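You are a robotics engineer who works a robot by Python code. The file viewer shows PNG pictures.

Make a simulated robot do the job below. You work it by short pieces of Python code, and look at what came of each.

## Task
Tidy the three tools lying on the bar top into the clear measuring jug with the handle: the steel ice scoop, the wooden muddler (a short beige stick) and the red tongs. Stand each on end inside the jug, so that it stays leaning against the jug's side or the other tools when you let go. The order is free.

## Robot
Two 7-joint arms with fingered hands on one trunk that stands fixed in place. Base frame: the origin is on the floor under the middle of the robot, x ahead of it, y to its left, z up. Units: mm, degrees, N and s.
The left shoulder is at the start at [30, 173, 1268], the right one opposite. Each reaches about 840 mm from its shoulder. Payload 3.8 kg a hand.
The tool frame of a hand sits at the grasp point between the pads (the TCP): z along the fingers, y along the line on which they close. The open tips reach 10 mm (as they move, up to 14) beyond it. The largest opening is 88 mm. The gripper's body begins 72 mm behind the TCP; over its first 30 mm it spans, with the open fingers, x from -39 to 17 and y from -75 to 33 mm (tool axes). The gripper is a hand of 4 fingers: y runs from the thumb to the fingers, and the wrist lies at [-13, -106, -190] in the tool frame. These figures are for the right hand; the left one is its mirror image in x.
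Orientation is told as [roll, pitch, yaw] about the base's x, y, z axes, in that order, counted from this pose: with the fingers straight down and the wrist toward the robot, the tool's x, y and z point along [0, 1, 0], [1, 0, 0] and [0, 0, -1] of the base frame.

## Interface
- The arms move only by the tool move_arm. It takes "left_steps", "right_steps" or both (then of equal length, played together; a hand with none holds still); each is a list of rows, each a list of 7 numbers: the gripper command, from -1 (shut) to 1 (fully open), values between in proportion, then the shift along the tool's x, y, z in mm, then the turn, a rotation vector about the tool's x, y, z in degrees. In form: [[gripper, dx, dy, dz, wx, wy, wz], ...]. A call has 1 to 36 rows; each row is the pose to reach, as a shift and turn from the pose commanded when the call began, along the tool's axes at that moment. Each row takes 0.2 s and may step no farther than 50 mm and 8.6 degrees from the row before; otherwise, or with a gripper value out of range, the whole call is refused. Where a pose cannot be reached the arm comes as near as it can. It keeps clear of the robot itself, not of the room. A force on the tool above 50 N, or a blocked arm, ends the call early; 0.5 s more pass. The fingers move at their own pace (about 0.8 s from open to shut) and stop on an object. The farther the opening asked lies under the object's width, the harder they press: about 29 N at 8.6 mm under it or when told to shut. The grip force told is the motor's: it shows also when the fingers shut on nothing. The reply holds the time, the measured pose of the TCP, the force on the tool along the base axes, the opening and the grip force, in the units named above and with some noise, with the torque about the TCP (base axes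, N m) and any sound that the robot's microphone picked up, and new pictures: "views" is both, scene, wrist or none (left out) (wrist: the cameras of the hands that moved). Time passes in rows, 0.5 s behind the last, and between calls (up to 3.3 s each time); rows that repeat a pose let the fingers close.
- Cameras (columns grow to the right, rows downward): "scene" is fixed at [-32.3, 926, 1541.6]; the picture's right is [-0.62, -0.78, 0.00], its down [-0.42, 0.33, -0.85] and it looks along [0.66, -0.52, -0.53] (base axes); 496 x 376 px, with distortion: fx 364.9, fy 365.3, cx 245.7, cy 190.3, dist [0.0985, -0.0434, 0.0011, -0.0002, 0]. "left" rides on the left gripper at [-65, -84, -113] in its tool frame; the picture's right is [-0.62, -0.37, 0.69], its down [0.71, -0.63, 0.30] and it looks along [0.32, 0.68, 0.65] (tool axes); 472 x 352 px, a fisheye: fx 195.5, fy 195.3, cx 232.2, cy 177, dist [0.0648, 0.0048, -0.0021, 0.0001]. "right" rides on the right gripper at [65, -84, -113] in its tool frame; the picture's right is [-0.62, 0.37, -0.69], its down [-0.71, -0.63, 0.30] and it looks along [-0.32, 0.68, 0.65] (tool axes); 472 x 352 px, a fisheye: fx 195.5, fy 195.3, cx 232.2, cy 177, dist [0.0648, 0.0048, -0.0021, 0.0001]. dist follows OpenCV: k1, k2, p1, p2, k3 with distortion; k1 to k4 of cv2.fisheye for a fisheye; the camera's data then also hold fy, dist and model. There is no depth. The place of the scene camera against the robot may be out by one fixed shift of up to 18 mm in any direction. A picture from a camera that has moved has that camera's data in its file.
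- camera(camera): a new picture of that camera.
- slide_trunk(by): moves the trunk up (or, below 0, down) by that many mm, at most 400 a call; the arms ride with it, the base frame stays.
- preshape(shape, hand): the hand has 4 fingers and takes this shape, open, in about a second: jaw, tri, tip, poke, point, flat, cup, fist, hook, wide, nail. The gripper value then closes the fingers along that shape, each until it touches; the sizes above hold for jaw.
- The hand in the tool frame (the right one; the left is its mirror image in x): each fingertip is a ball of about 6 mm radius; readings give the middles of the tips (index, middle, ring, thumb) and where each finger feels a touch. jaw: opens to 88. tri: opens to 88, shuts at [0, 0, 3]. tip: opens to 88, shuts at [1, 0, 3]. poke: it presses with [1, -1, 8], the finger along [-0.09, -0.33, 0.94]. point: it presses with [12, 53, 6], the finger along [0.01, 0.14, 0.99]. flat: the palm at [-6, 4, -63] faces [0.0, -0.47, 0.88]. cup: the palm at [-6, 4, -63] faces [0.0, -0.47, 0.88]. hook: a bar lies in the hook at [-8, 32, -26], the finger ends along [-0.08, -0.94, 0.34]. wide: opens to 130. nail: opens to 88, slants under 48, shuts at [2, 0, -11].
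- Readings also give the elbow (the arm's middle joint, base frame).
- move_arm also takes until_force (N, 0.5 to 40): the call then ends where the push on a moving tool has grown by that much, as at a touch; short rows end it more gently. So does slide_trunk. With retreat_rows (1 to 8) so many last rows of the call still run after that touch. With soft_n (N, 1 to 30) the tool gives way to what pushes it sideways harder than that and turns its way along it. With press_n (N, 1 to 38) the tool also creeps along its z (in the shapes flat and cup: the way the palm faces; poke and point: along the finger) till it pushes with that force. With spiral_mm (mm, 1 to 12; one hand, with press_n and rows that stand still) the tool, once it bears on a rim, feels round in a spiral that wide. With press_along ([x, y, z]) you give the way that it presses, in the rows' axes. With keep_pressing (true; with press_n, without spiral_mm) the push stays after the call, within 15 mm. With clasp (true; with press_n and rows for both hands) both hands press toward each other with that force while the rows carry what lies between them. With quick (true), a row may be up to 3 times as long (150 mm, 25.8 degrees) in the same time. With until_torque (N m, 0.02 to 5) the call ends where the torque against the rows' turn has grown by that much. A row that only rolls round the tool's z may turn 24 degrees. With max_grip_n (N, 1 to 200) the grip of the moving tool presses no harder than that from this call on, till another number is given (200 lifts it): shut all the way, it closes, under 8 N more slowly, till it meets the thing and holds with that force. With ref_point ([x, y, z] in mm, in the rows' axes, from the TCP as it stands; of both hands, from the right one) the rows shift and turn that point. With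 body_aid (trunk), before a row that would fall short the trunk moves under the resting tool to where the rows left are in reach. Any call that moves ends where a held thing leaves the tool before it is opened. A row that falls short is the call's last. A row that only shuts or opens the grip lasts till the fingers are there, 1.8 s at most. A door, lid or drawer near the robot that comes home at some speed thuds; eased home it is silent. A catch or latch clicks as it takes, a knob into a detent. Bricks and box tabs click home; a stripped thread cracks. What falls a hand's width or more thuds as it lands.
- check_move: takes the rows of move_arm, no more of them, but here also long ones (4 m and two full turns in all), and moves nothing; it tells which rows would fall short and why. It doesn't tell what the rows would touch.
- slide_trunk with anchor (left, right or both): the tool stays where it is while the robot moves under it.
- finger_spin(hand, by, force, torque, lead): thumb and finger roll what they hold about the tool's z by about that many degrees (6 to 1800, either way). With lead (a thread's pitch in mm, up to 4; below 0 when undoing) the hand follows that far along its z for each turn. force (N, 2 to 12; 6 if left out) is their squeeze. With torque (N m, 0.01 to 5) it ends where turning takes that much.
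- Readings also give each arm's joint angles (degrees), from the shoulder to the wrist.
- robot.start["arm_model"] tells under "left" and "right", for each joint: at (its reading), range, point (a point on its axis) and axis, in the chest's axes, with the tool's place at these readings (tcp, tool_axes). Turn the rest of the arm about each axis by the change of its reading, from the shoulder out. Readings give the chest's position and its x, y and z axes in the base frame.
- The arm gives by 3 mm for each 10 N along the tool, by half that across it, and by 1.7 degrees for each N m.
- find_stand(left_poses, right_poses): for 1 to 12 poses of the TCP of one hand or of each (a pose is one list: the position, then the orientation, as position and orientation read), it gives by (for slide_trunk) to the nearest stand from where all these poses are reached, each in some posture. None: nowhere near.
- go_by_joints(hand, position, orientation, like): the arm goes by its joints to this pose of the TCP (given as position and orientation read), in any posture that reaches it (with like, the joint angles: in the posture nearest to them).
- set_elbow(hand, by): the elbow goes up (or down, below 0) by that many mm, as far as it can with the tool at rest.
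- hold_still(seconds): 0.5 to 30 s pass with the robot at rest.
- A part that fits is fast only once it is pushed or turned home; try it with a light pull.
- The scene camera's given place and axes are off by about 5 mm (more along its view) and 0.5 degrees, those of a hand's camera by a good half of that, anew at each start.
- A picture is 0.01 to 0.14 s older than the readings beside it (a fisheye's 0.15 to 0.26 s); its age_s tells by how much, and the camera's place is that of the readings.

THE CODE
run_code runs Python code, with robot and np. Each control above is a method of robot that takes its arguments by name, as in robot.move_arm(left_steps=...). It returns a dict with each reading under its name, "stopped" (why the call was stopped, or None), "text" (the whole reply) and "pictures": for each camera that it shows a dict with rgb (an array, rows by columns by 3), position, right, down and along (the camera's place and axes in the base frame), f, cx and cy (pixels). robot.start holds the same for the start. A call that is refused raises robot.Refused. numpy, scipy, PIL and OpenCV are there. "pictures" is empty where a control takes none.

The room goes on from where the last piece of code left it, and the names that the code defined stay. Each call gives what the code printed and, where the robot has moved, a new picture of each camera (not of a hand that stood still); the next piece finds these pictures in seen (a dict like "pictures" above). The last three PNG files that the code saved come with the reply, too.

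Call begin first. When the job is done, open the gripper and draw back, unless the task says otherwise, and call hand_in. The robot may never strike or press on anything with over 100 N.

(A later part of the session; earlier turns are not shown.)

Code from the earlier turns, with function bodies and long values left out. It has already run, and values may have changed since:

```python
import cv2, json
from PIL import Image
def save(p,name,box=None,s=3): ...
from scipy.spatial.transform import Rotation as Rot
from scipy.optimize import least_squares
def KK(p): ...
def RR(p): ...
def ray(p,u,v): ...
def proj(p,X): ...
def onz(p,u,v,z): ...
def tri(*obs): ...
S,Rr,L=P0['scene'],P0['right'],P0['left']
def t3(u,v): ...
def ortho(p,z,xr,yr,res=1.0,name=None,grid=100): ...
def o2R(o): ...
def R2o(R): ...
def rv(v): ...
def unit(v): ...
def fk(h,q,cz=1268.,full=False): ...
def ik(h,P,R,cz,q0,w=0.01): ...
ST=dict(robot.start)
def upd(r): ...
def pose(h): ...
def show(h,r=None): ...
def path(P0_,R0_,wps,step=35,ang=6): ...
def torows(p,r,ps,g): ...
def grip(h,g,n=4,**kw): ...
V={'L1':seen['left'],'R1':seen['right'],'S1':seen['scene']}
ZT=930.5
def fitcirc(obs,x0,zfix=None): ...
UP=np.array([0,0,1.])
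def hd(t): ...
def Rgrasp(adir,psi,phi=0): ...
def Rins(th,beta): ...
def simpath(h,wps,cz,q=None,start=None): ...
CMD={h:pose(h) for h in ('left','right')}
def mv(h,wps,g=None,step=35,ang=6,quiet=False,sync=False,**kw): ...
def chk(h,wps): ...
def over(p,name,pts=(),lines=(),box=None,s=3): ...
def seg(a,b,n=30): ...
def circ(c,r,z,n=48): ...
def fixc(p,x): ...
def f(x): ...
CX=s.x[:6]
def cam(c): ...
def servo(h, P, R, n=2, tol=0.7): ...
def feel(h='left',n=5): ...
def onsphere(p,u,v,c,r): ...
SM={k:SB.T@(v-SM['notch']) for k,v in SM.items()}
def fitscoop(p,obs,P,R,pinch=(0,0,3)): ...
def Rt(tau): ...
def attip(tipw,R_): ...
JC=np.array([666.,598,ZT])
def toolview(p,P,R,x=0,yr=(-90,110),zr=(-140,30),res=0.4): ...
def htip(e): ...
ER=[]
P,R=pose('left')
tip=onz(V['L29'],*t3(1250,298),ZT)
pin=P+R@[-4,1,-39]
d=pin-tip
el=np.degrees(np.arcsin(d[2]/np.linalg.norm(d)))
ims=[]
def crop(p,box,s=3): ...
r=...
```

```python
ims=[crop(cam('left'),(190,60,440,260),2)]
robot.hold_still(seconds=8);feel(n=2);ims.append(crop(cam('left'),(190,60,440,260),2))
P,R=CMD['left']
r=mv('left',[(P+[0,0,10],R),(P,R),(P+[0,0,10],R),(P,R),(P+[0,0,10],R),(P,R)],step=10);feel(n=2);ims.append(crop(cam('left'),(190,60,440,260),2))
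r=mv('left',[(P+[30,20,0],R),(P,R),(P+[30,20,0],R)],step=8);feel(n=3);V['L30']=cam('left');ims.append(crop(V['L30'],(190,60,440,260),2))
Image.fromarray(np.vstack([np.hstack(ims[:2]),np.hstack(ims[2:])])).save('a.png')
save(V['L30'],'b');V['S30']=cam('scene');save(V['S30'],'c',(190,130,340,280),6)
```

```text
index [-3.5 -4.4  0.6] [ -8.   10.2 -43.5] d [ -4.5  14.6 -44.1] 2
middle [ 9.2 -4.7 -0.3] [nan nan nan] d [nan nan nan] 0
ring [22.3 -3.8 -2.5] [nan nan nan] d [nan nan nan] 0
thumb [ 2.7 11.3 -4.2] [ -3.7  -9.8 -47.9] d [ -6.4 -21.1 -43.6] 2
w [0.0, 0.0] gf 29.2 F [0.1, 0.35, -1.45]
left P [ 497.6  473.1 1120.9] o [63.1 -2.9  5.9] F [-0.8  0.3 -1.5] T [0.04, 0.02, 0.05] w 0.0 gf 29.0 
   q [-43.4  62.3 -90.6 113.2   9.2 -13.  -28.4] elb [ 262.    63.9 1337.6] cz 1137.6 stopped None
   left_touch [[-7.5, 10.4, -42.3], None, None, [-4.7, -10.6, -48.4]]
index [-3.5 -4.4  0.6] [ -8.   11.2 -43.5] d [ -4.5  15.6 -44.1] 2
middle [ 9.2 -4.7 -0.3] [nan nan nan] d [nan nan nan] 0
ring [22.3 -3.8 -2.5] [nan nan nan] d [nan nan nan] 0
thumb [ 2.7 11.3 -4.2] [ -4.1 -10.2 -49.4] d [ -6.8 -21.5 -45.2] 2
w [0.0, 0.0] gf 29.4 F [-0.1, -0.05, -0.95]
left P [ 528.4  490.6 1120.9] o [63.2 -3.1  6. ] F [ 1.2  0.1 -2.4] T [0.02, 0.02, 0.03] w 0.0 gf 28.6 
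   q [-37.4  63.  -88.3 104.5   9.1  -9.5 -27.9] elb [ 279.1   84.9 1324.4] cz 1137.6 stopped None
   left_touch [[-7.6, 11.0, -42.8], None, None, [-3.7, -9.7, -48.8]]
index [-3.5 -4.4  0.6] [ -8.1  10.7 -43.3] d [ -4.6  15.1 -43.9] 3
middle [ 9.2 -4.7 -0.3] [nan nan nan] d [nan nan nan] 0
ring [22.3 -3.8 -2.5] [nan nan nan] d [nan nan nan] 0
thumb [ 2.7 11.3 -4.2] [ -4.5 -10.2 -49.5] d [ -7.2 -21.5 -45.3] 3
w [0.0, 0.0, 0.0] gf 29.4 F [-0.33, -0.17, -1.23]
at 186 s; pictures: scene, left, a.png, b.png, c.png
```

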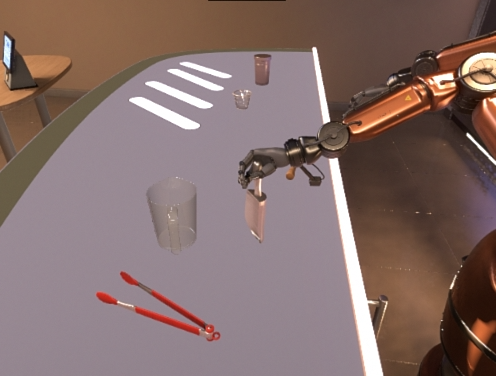

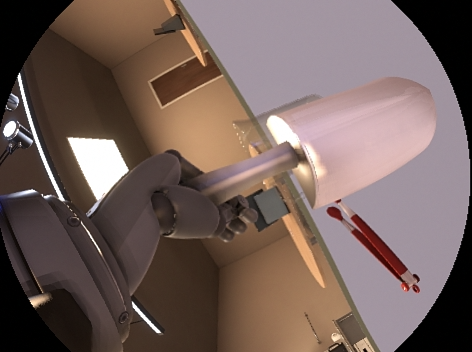

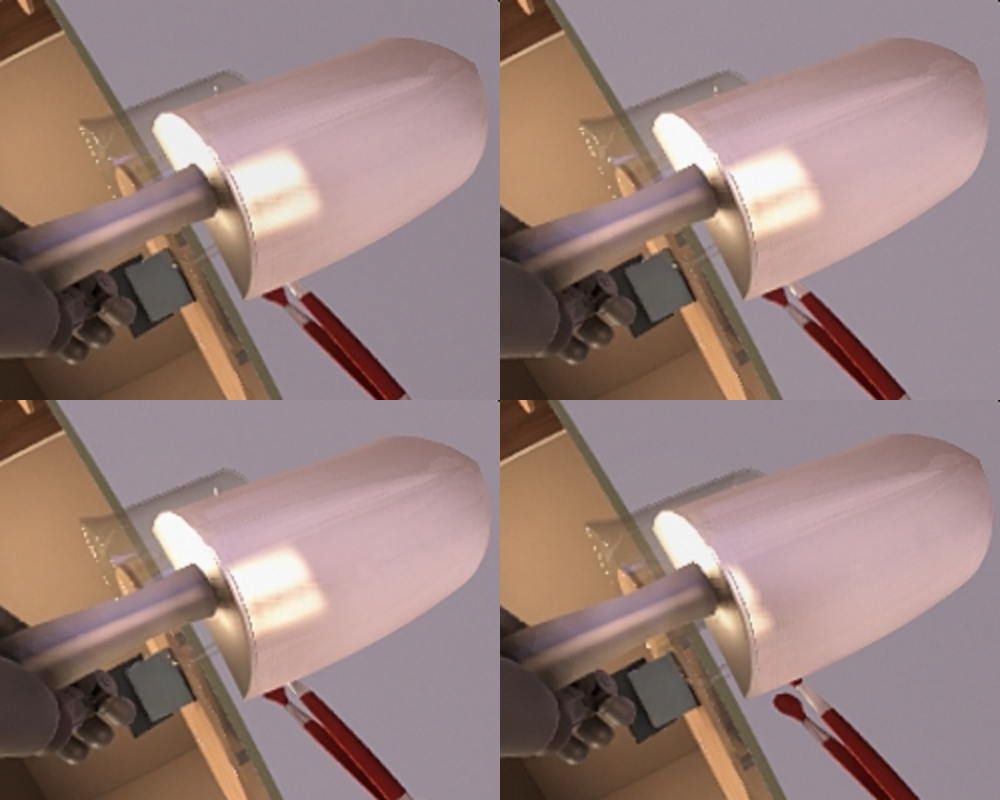

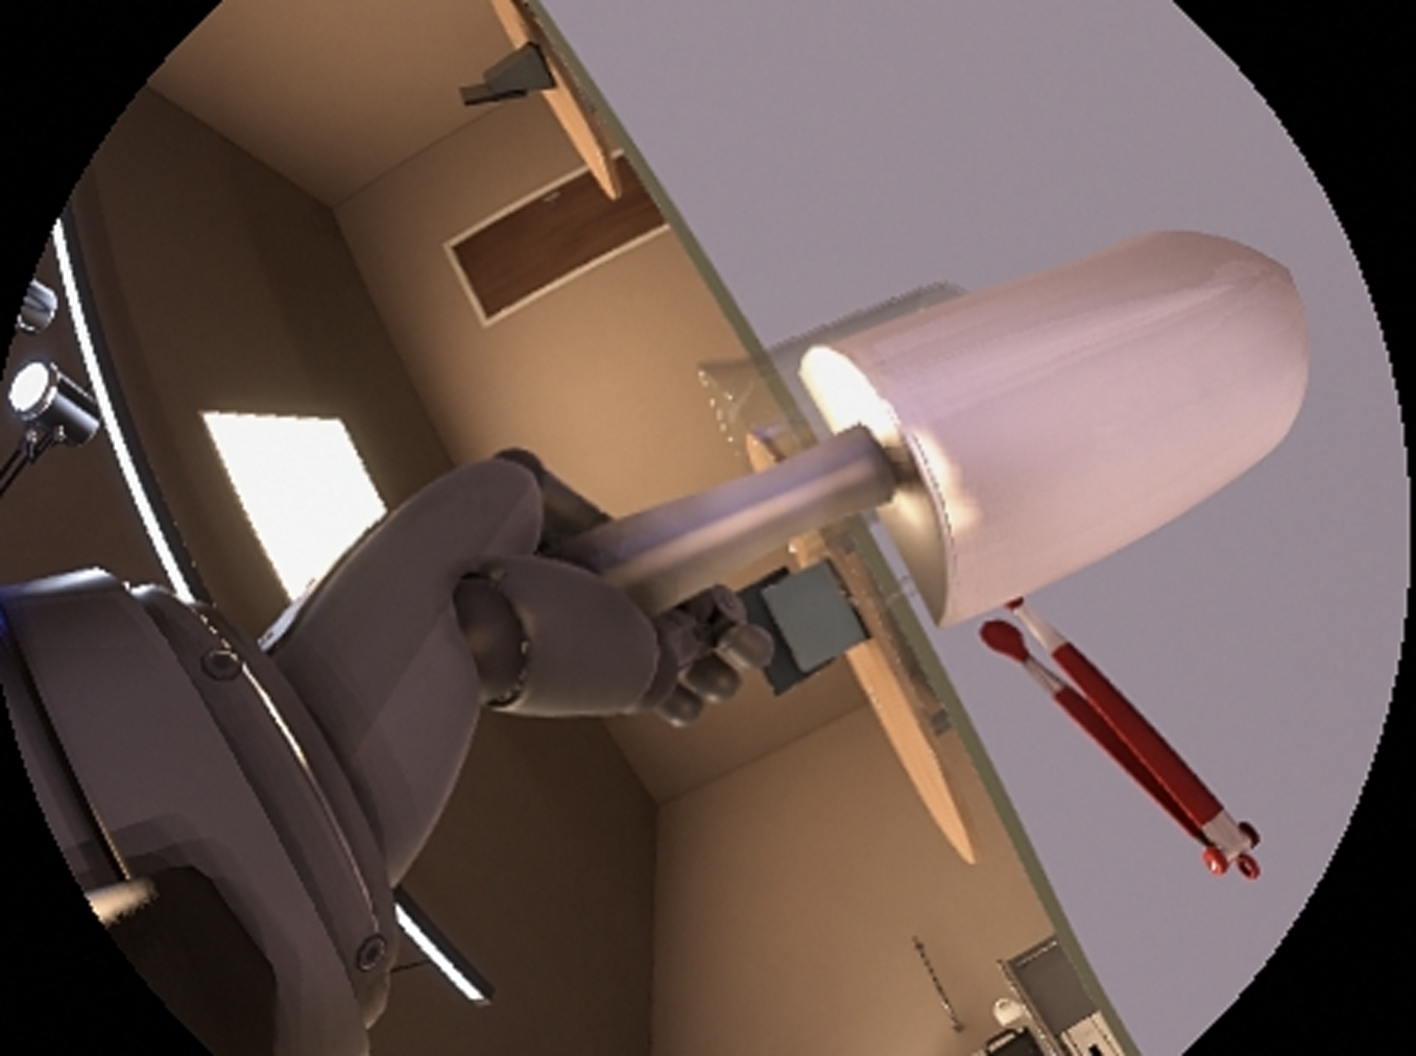

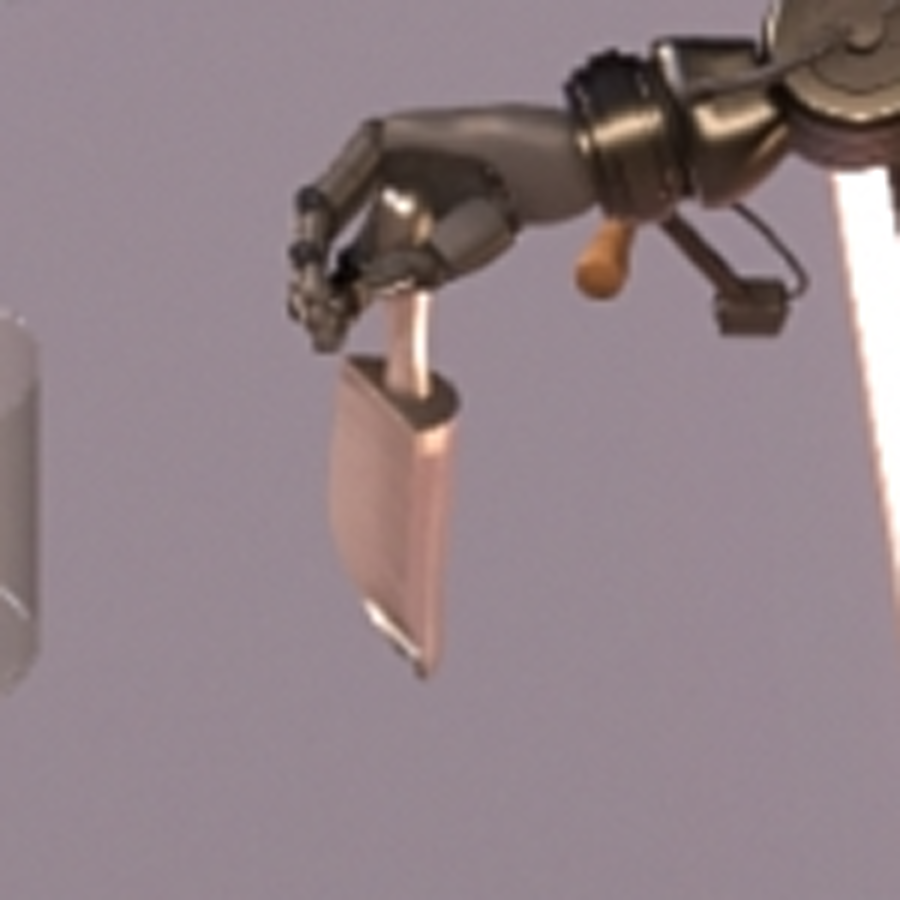

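```python
KN=[((357.9,691.1,941.7),(649,1008)),((617.9,766.3,950.1),(363,817)),((592.8,828.7,948.3),(290,881)),((370.4,697.7,954.3),(629,985)),((731.1,566.5,1073.9),(521,530)),((582.4,639.6,959.3),(532,762)),((559.3,442.8,956.1),(755,683))]
def f(x): return np.concatenate([x[:3]/10,x[3:]/0.5]+[(proj(fixc(S,x),X)[0]-t3(*uv))/0.8 for X,uv in KN])
s=least_squares(f,np.zeros(6),loss='soft_l1');SX=s.x;print(np.round(SX,2).tolist(),s.fun[6:],f(np.zeros(6))[6:])
def cam(c):
    p=robot.camera(camera=c)['pictures'][c]
    return fixc(p,CX) if c=='left' else fixc(p,SX) if c=='scene' else p
S30=fixc(V['S30'],SX);Sc=fixc(S,SX)
def tc_(u,v,box,s): return (box[0]+(u+.5)/s-.5,box[1]+(v+.5)/s-.5)
b=(190,130)
print('tip',tri((S30,*tc_(425,679,b,6)),(V['L30'],*t3(1290,270))))
print('nc',tri((S30,*tc_(420,432,b,6)),(V['L30'],*t3(942,628))))
P,R=pose('left');pin=P+R@[-6,0.3,-46.4];print(pin)
Ri=np.array([[0,0,-1.],-hd(0),hd(90)]).T;print(np.linalg.det(Ri))
Ri=np.array([[0,0,-1.],np.cross(hd(90),[0,0,-1.]),hd(90)]).T
def f(x):
    Q=rv(x[3:])@Ri;W={k:x[:3]+Q@v for k,v in SM.items()}
    o=[proj(S30,W['notch'])[0]-tc_(425,679,b,6),proj(V['L30'],W['notch'])[0]-t3(1290,270),proj(S30,W['fc'])[0]-tc_(420,432,b,6),proj(V['L30'],W['fc'])[0]-t3(942,628),proj(S30,W['nc'])[0]-tc_(348,357,b,6),np.cross(pin-W['ball'],unit(W['neck']-W['ball']))*0.7]
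    return np.concatenate(o)
s=least_squares(f,np.r_[pin-[0,0,190],0,0,0]);Q=rv(s.x[3:])@Ri;tp=s.x[:3];print(s.fun,tp,np.round(Q,3).tolist(),np.degrees(np.arctan2(Q[1,2],Q[0,2])))
over(V['L30'],'a',[tp+Q@v for v in SM.values()]);over(S30,'b',[tp+Q@v for v in SM.values()],[circ(JC,60,1074),circ(JC,49,ZT+1)],box=(130,130,340,280),s=6)
```

```text
[-3.87, 1.03, 6.13, 0.52, 0.11, -0.17] [-0.2  0.1  0.8  0.1  0.3 -0.1 -0.6  0.7 -1.8  0.   3.4 -0.7 -0.3 -0.3] [-0.9 -5.7  1.4 -4.1  1.4 -4.5 -1.2 -4.8 -2.3 -3.2  3.2 -4.7 -1.2 -4.3]
tip (array([520. , 447.1, 934.6]), array([3.4, 3.4]))
nc (array([ 500.1,  468.6, 1078.9]), array([1.9, 1.9]))
[ 532.9  446.7 1136.9]
1.0
[-1.1 -2.5  0.8  0.4 -1.4 -0.8  1.2  0.1 -0.6 -2.  -0.4 -0.5 -0. ] [521.  446.6 938.9] [[-0.059, -0.953, 0.297], [0.006, 0.297, 0.955], [-0.998, 0.059, -0.012]] 72.73673407845214
at 186 s; pictures: a.png, b.png
```

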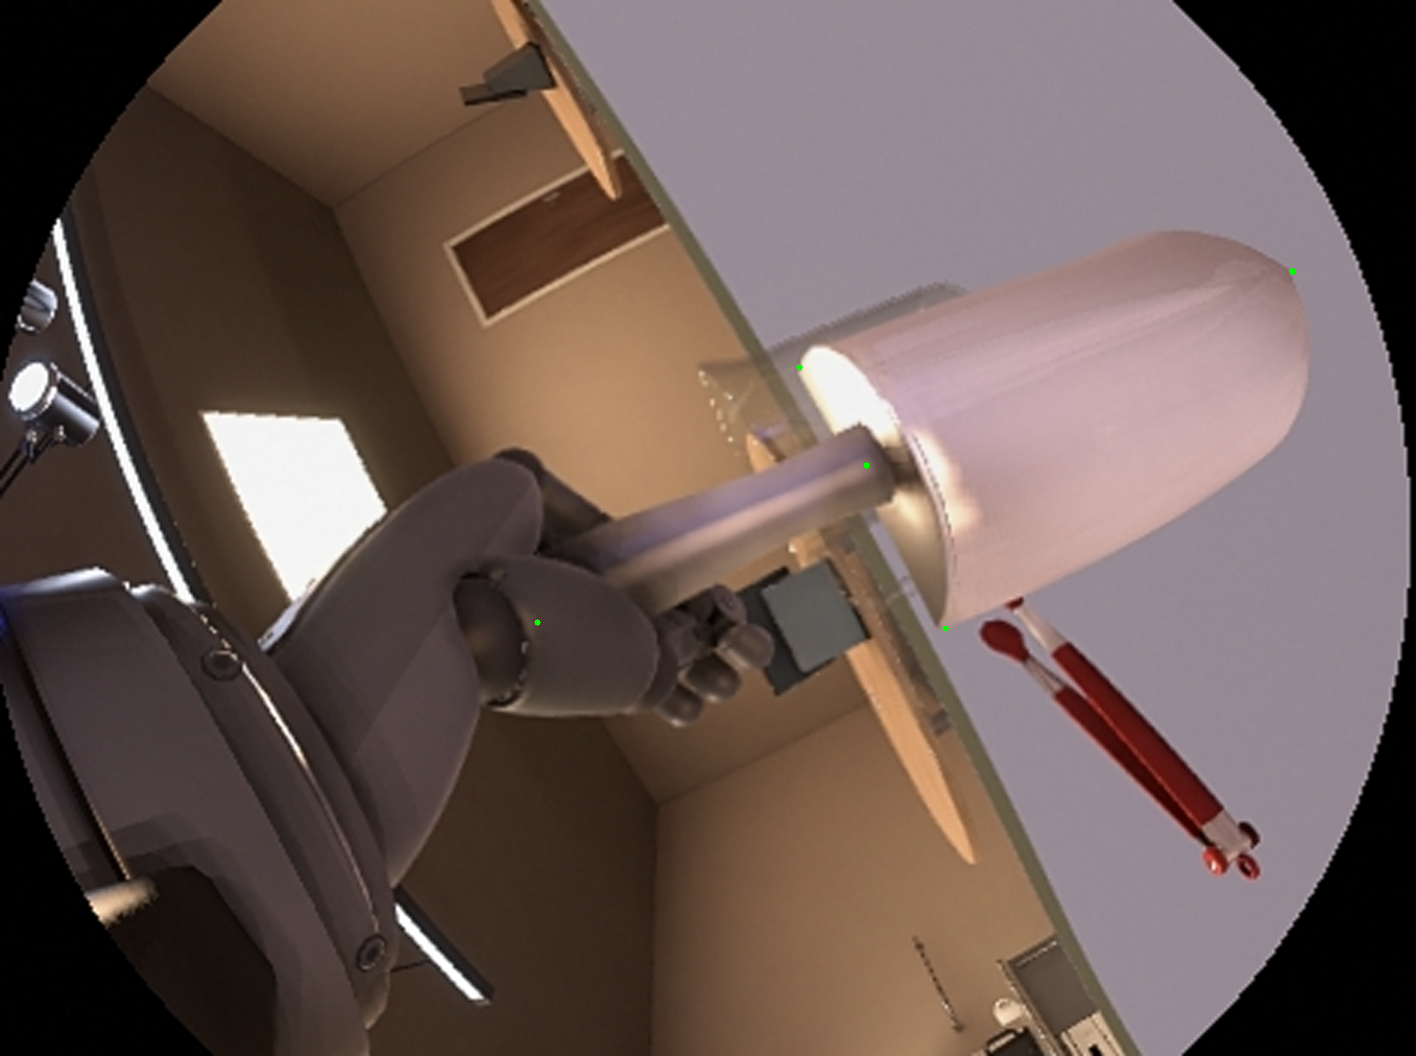

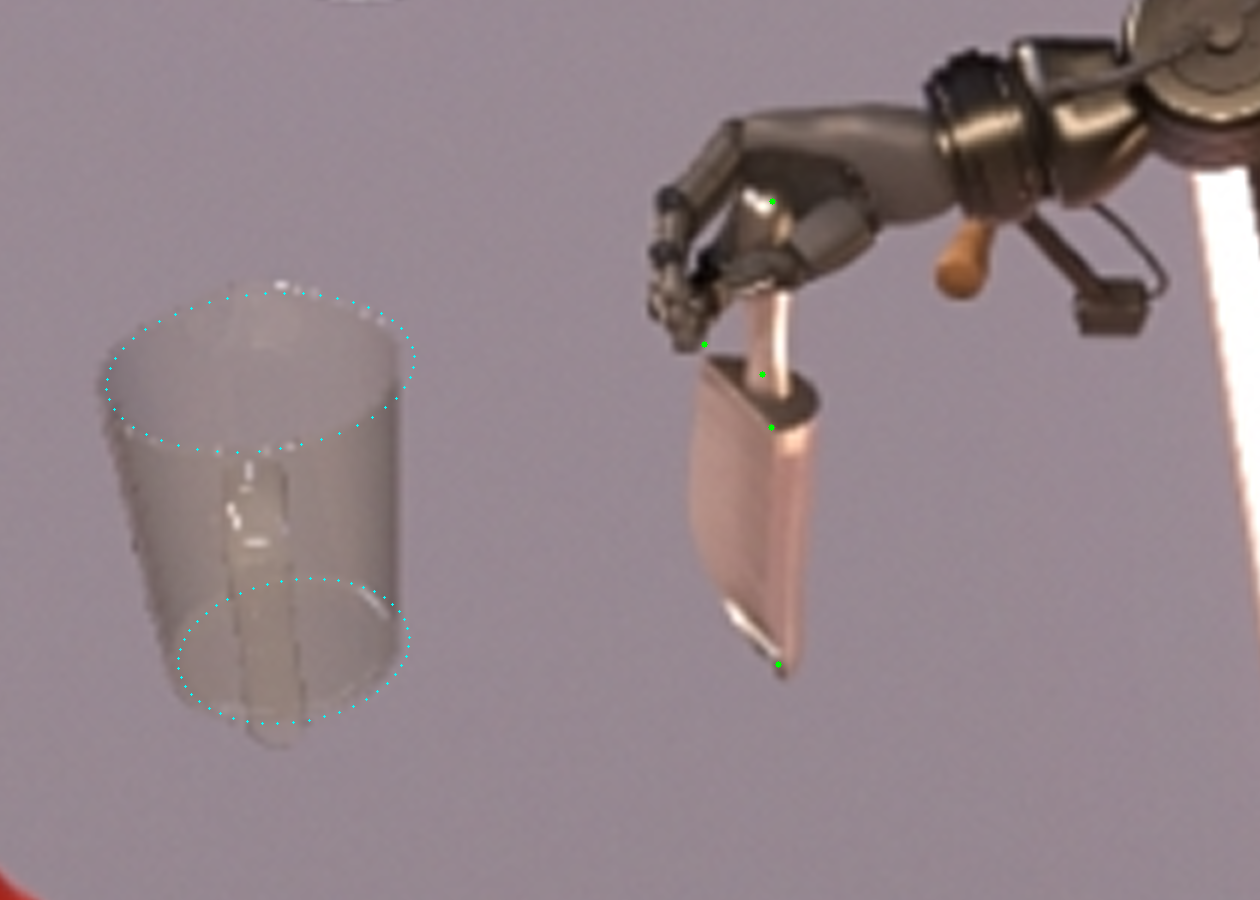

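```python
JC=np.array([668.,602,ZT]);jl=[circ(JC,57.5,1074),circ(JC,47,ZT+1)]
P,R=pose('left');TIPT=R.T@(tp-P);QT=R.T@Q
Rup=Rot.from_rotvec(np.cross(Q[:,0],[0,0,-1.])*0.6).as_matrix()@CMD['left'][1]
E=hd(253)
wp=[attip([612,500,945],Rup)]
q=simpath('left',wp,1138)
wp2=[attip(JC+E*15+[0,0,163],Rup)]
simpath('left',wp2,1286,q,(wp[0][0]+[0,0,148],Rup))
r=mv('left',wp,step=6,ang=2);feel(n=2)
V['L31']=cam('left');P,R=pose('left');over(V['L31'],'a',[P+R@(TIPT+QT@v) for v in SM.values()],jl)
```

```text
[ 614.3  544.1 1127.5] [63.  -4.6  5.9] q [-19.7  65.9 -83.1  76.   10.6   2.1 -26.3] err 0.0 elb [ 320.3  154.6 1281.2] wr [ 518.3  369.9 1216.1] 532
[ 665.9  631.7 1276. ] [63.  -4.6  5.9] q [  8.4  69.4 -75.8  32.2  12.   20.2 -26.8] err 0.0 elb [ 326.4  283.1 1358.3] wr [ 569.9  457.5 1364.6] 615
left P [ 613.4  543.8 1127.1] o [62.7 -5.1  6. ] F [ 0.7 -0.5 -0.4] T [0.08, -0.01, -0.04] w 0.0 gf 28.8 
   q [-20.1  65.8 -83.3  76.9  10.4   1.5 -25.7] elb [ 319.6  154.7 1282.2] cz 1137.6 stopped None
   left_touch [[-7.5, 9.9, -42.9], None, None, [-3.8, -10.9, -49.7]]
index [-4.5 -4.3  0.8] [ -7.6  11.  -43.2] d [ -3.1  15.3 -44. ] 2
middle [ 9.2 -4.7 -0.3] [nan nan nan] d [nan nan nan] 0
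ring [22.3 -3.8 -2.5] [nan nan nan] d [nan nan nan] 0
thumb [ 2.7 11.3 -4.2] [ -4.3 -10.1 -48.9] d [ -7.  -21.4 -44.7] 2
w [0.0, 0.0] gf 29.2 F [-0.1, -0.2, -1.0]
at 191 s; pictures: scene, left, a.png
```

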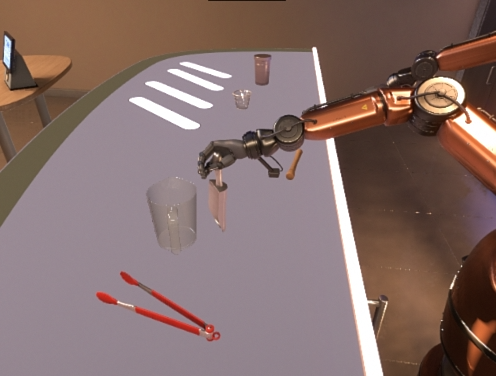

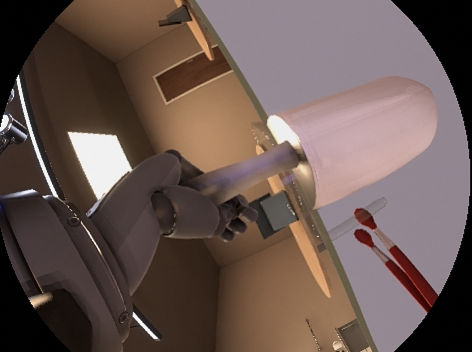

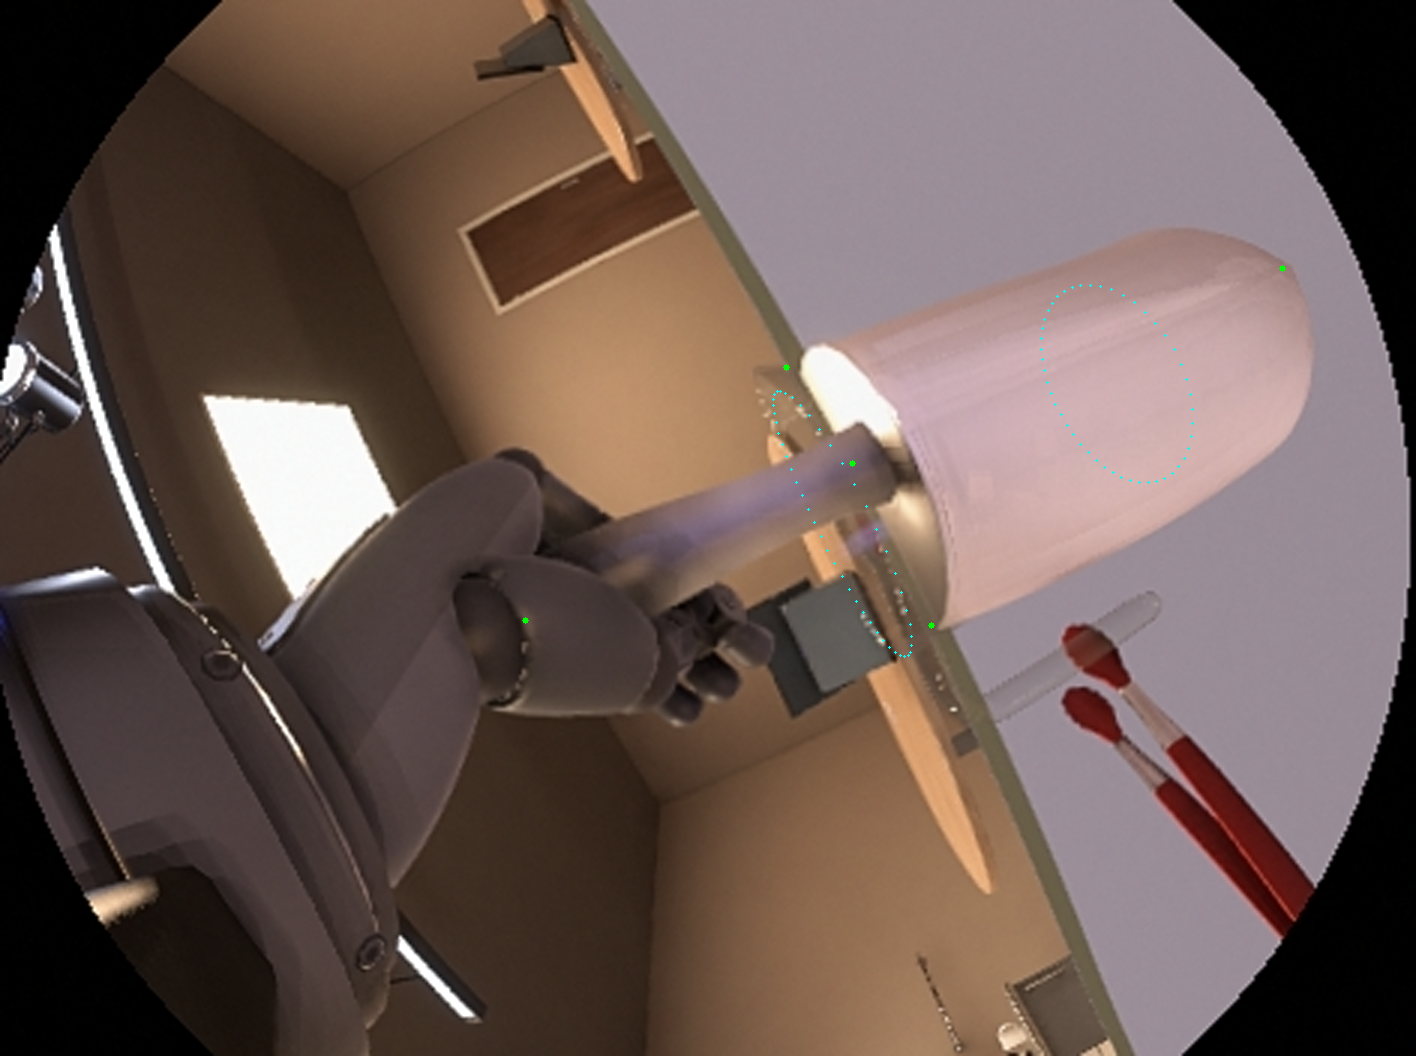

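```python
def trunk(by,**kw):
    z0=ST['chest position'][2];r=upd(robot.slide_trunk(by=by,**kw));dz=ST['chest position'][2]-z0
    for h in CMD:
        if kw.get('anchor') not in (h,'both'): CMD[h]=(CMD[h][0]+[0,0,dz],CMD[h][1])
    show('left',r);return r
wp2=[attip(JC+E*15+[0,0,165],Rup)]
print(chk('left',[(wp2[0][0]-[0,0,150],Rup)]))
r=trunk(150,until_force=15)
if not r['stopped']:
    r=mv('left',wp2,step=6,ang=2)
    V['L32']=cam('left');P,R=pose('left');pts=[P+R@(TIPT+QT@v) for v in SM.values()];print(pts[2])
    over(V['L32'],'a',pts,jl);over(cam('scene'),'b',pts,jl,box=(110,70,290,270),s=5)
```

```text
every row is in reach
left fingertips at the last pose, as now bent (base frame): [[662.0, 629.0, 1123.0], [659.0, 635.0, 1136.0], [659.0, 639.0, 1148.0], [676.0, 629.0, 1133.0]]
left P [ 613.5  542.5 1277.4] o [62.9 -5.   6.1] F [-0.6  0.4 -0.9] T [0.05, 0.01, 0.01] w 0.0 gf 28.8 
   q [-20.2  65.7 -83.3  76.8   9.8   1.6 -25.3] elb [ 316.6  153.2 1431.8] cz 1286.9 stopped None
   left_touch [[-7.9, 9.5, -43.8], None, None, [-3.6, -10.7, -49.0]]
left P [ 665.1  630.4 1277.6] o [62.8 -5.   6. ] F [ 0.6  0.4 -1.1] T [0.08, 0.02, -0.01] w 0.0 gf 29.3 
   q [  7.1  68.6 -74.8  34.7   9.7  18.8 -25.6] elb [ 329.1  279.  1366.5] cz 1286.9 stopped None
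   left_touch [[-8.1, 11.2, -44.2], None, None, [-3.9, -10.4, -50.3]]
[ 664.1  585.9 1095.2]
at 205 s; pictures: scene, right, left, a.png, b.png
```

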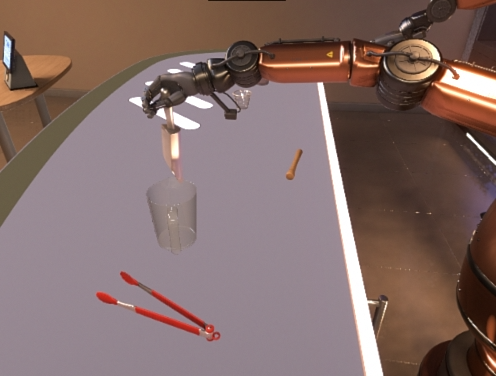

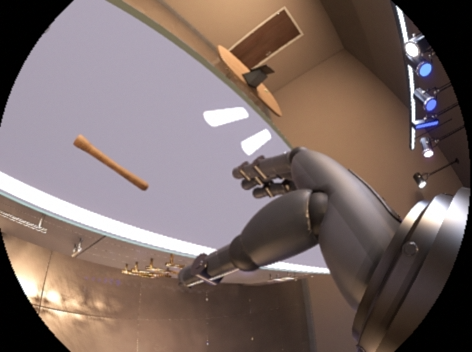

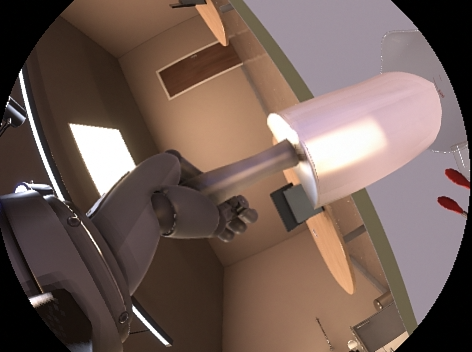

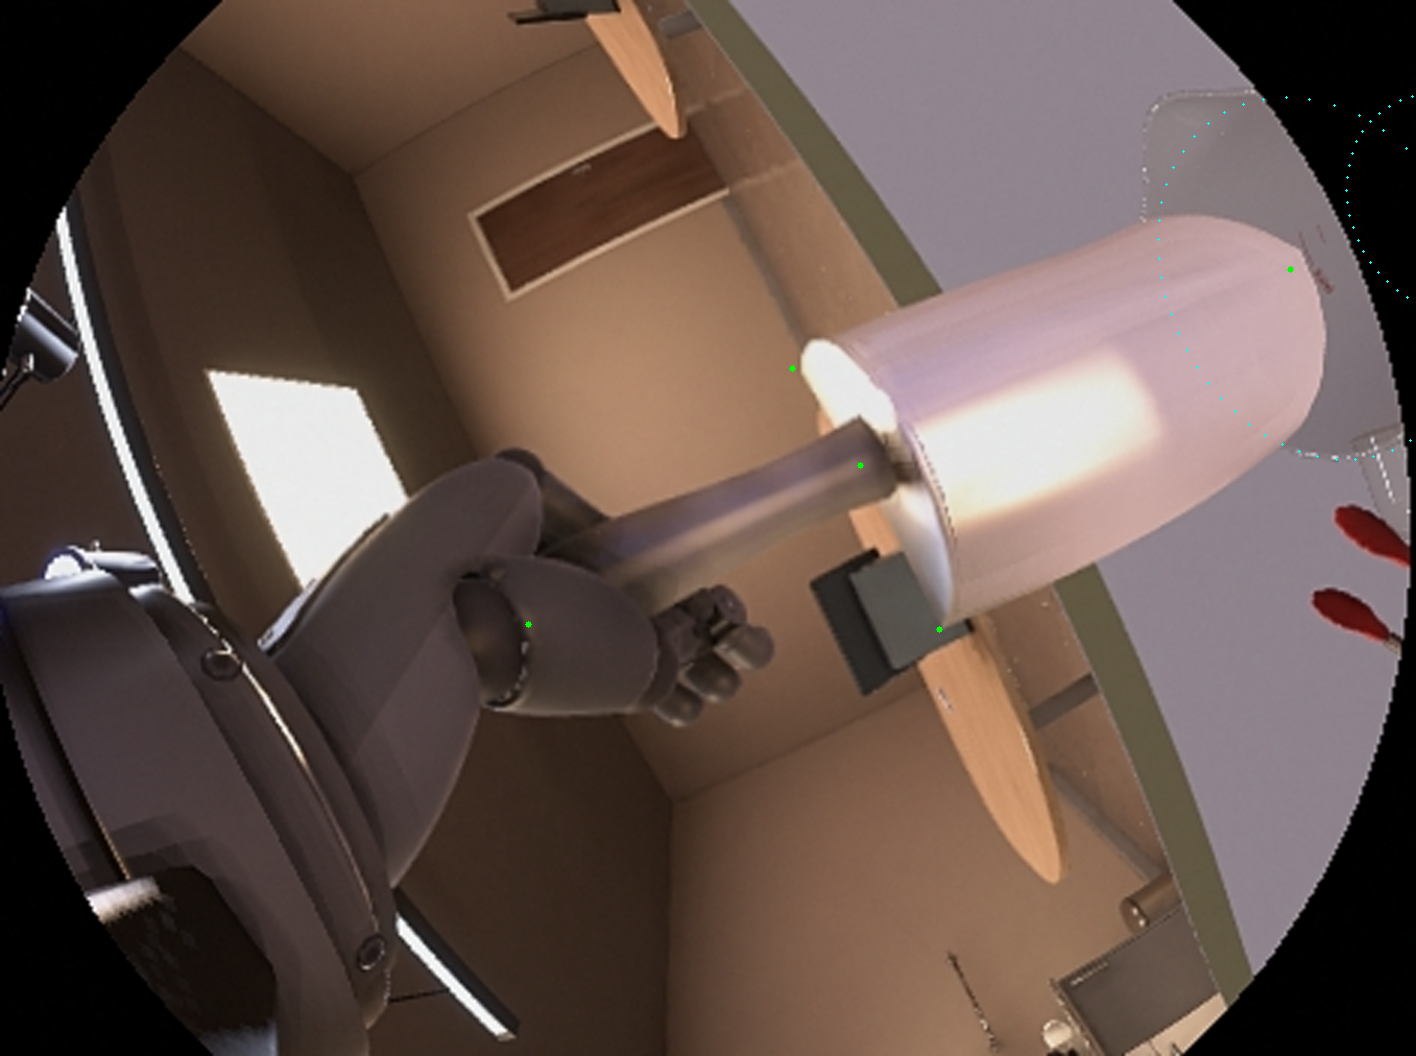

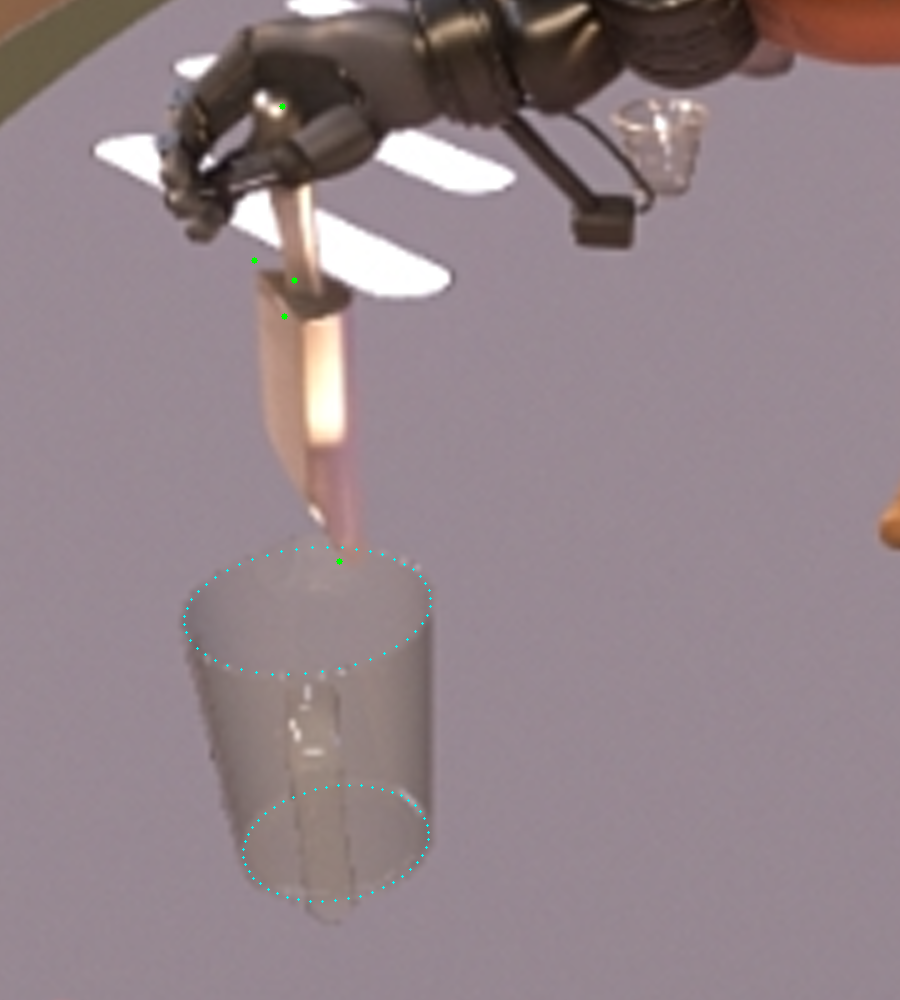

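```python
r=trunk(-135,until_force=3)
V['L33']=cam('left');P,R=pose('left');pts=[P+R@(TIPT+QT@v) for v in SM.values()];print(pts[2])
over(V['L33'],'a',pts,jl);V['S33']=cam('scene');over(V['S33'],'b',pts,jl,box=(120,110,270,270),s=6)
```

```text
left P [ 665.4  630.  1142.5] o [62.9 -5.   6. ] F [ 0.   0.1 -0.4] T [0.08, -0.02, -0.01] w 0.0 gf 29.0 
   q [  6.8  69.  -75.8  35.5  11.6  18.2 -26.4] elb [ 326.3  275.  1233.4] cz 1154.2 stopped None
   left_touch [[-7.8, 10.8, -44.7], None, None, [-4.1, -9.4, -50.2]]
[664.4 585.8 960. ]
at 214 s; pictures: scene, right, left, a.png, b.png
```

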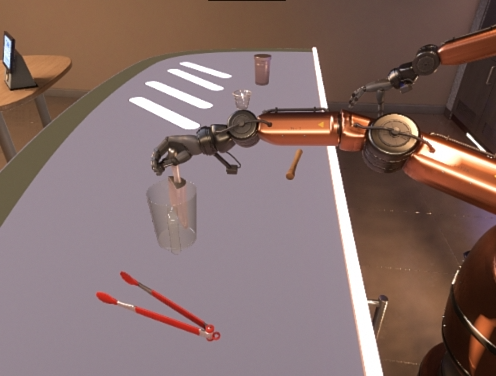

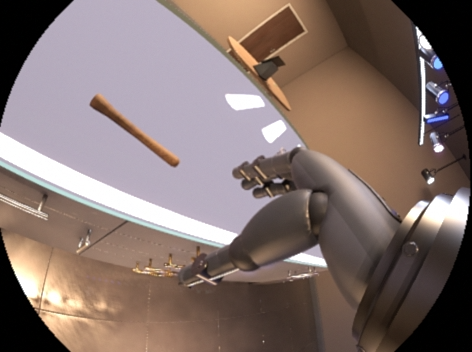

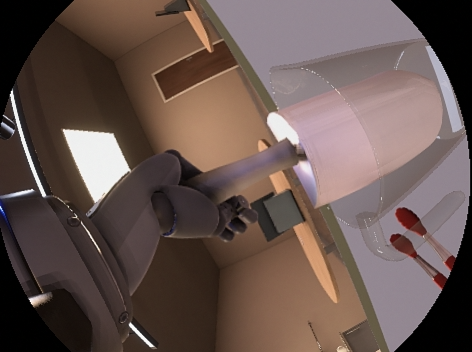

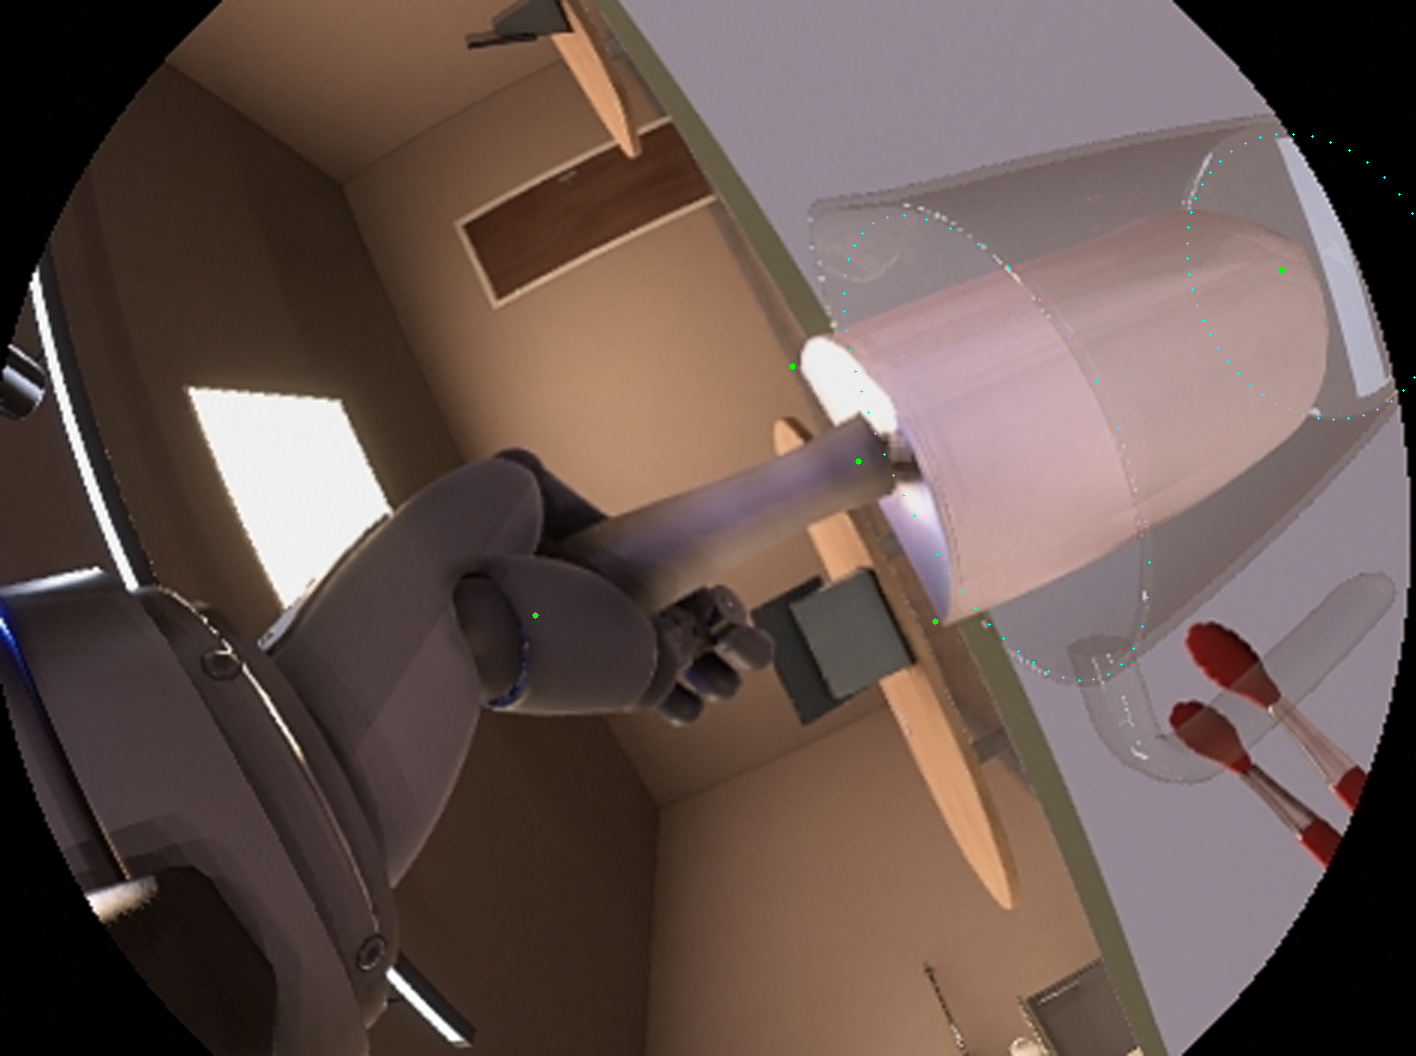

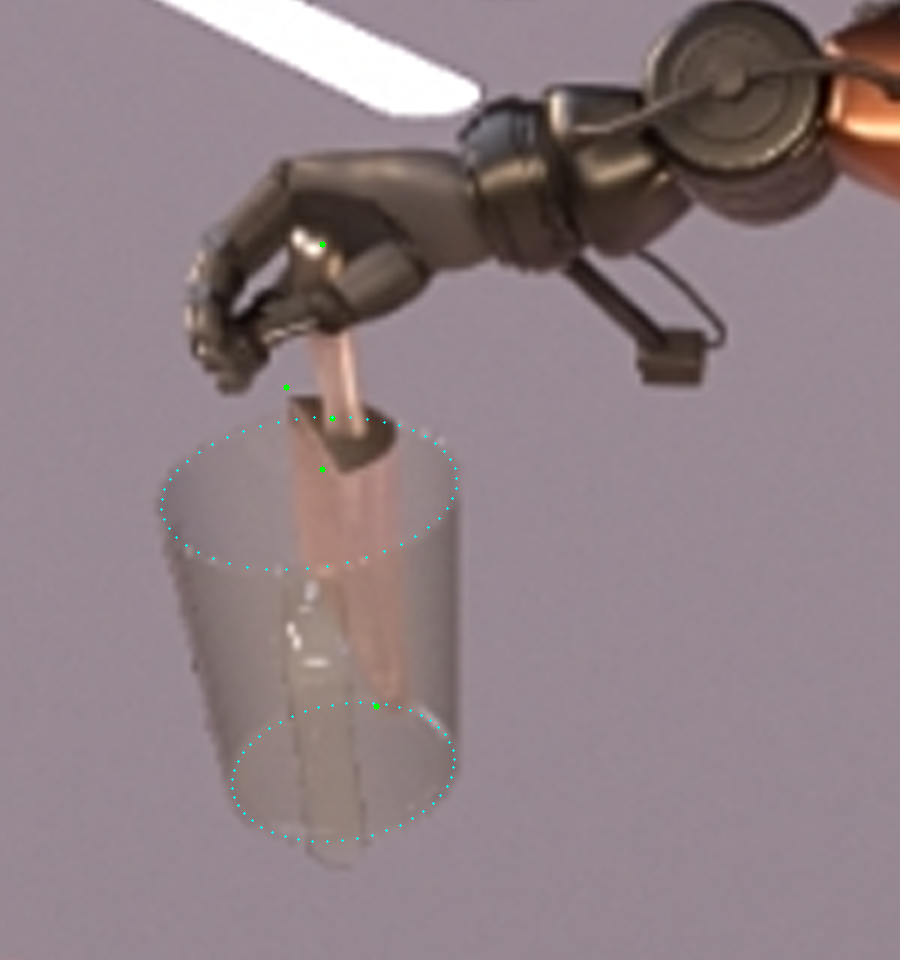

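```python
def fit2(obs,pin,Q0,t0):
    def f(x):
        Q=rv(x[3:])@Q0;W={k:x[:3]+Q@v for k,v in SM.items()}
        o=[proj(p,W[k])[0]-np.array(uv) for p,k,uv in obs]
        if pin is not None: o.append(np.cross(pin-W['ball'],unit(W['neck']-W['ball']))*0.5)
        return np.concatenate(o)
    s=least_squares(f,np.r_[t0,0,0,0]);Q=rv(s.x[3:])@Q0
    print('res',s.fun,'\ntip',s.x[:3],'rel e/lat',(s.x[:3]-JC)@E,(s.x[:3]-JC)@np.cross(UP,E),'tilt e/lat',np.degrees(-Q[:,0]@E),np.degrees(-Q[:,0]@np.cross(UP,E)),'open dir',np.degrees(np.arctan2(Q[1,2],Q[0,2])))
    return s.x[:3],Q
b=(120,110);P,R=pose('left')
tp,Q=fit2([(V['S33'],'notch',tc_(397,712,b,6)),(V['S33'],'fc',tc_(343,473,b,6)),(V['S33'],'nc',tc_(289,397,b,6)),(V['L33'],'notch',t3(1300,247)),(V['L33'],'fc',t3(947,625)),(V['L33'],'nc',t3(801,358))],P+R@[-6,0.5,-47],R@QT,pts[2])
TIPT=R.T@(tp-P);QT=R.T@Q
def Rfor(tau,E):
    # hand orientation that gives the scoop this tilt toward E
    a=-(UP*np.cos(np.radians(tau))+E*np.sin(np.radians(tau)));Rc=CMD['left'][1];cur=(Rc@QT)[:,0]
    return Rot.from_rotvec(np.cross(cur,a)).as_matrix()@Rc
R1=Rfor(4,E);w1=attip(np.r_[(JC+E*17)[:2],950],R1);print(w1[0],R2o(R1),chk('left',[w1]))
```

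```text
res [ 0.3 -1.5 -1.2 -0.1  0.9 -1.   0.7  0.8  0.7 -1.6 -0.6  1.3 -0.5  0.4 -0. ] 
tip [661.2 576.7 959.4] rel e/lat 26.132626171135374 0.9083854788007004 tilt e/lat -2.5134374752829185 1.1291388784790248 open dir 74.4726976515293
[ 657.7  619.9 1137.6] [68.5 -8.5  5.2] every row is in reach
left fingertips at the last pose, as now bent (base frame): [[653.0, 616.0, 1129.0], [650.0, 621.0, 1142.0], [649.0, 624.0, 1155.0], [668.0, 616.0, 1140.0]]
at 214 s; pictures: scene
```

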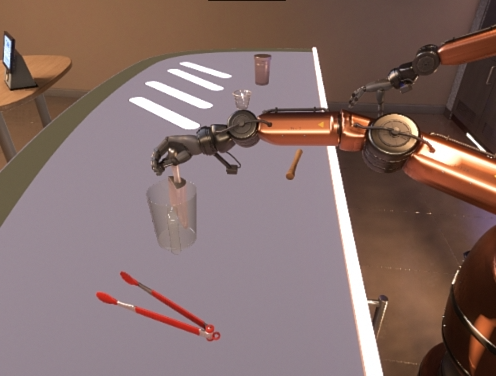

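```python
w1=attip(np.r_[(JC+E*15)[:2],946],R1)
r=mv('left',[w1],step=4,ang=1.5,quiet=True)
r=mv('left',[(w1[0]-[0,0,17],R1)],step=1.5,until_force=2)
V['L34']=cam('left');P,R=pose('left');pts=[P+R@(TIPT+QT@v) for v in SM.values()];print(pts[2]);feel(n=2)
over(V['L34'],'a',pts,jl);V['S34']=cam('scene');over(V['S34'],'b',pts,jl,box=(120,110,270,270),s=6)
```

```text
left P [ 658.3  619.1 1116.2] o [68.4 -8.5  5.1] F [-0.2  0.5 -0.9] T [0.02, 0.03, -0.02] w 0.0 gf 29.2 
   q [ -0.5  76.6 -88.1  50.9  13.3   4.8 -16.6] elb [ 346.8  231.4 1210.3] cz 1154.1 stopped stopped in row 12 (left hand): the force on the tool changed by as much as was asked; the commanded pose now lies on the row's line, as far along as the tool got
   left_touch [[-7.9, 11.1, -45.0], None, None, [-4.0, -10.0, -49.7]]
[663.5 584.5 928.7]
index [-5.1 -6.3  0.2] [ -8.1  11.1 -44.7] d [ -3.   17.4 -44.9] 2
middle [ 9.2 -4.7 -0.3] [nan nan nan] d [nan nan nan] 0
ring [22.3 -3.8 -2.5] [nan nan nan] d [nan nan nan] 0
thumb [ 1.  11.4 -4.5] [ -4.1  -9.9 -50. ] d [ -5.1 -21.4 -45.5] 2
w [0.0, 0.0] gf 29.0 F [-0.05, -0.4, -0.5]
at 219 s; pictures: scene, left, a.png, b.png
```

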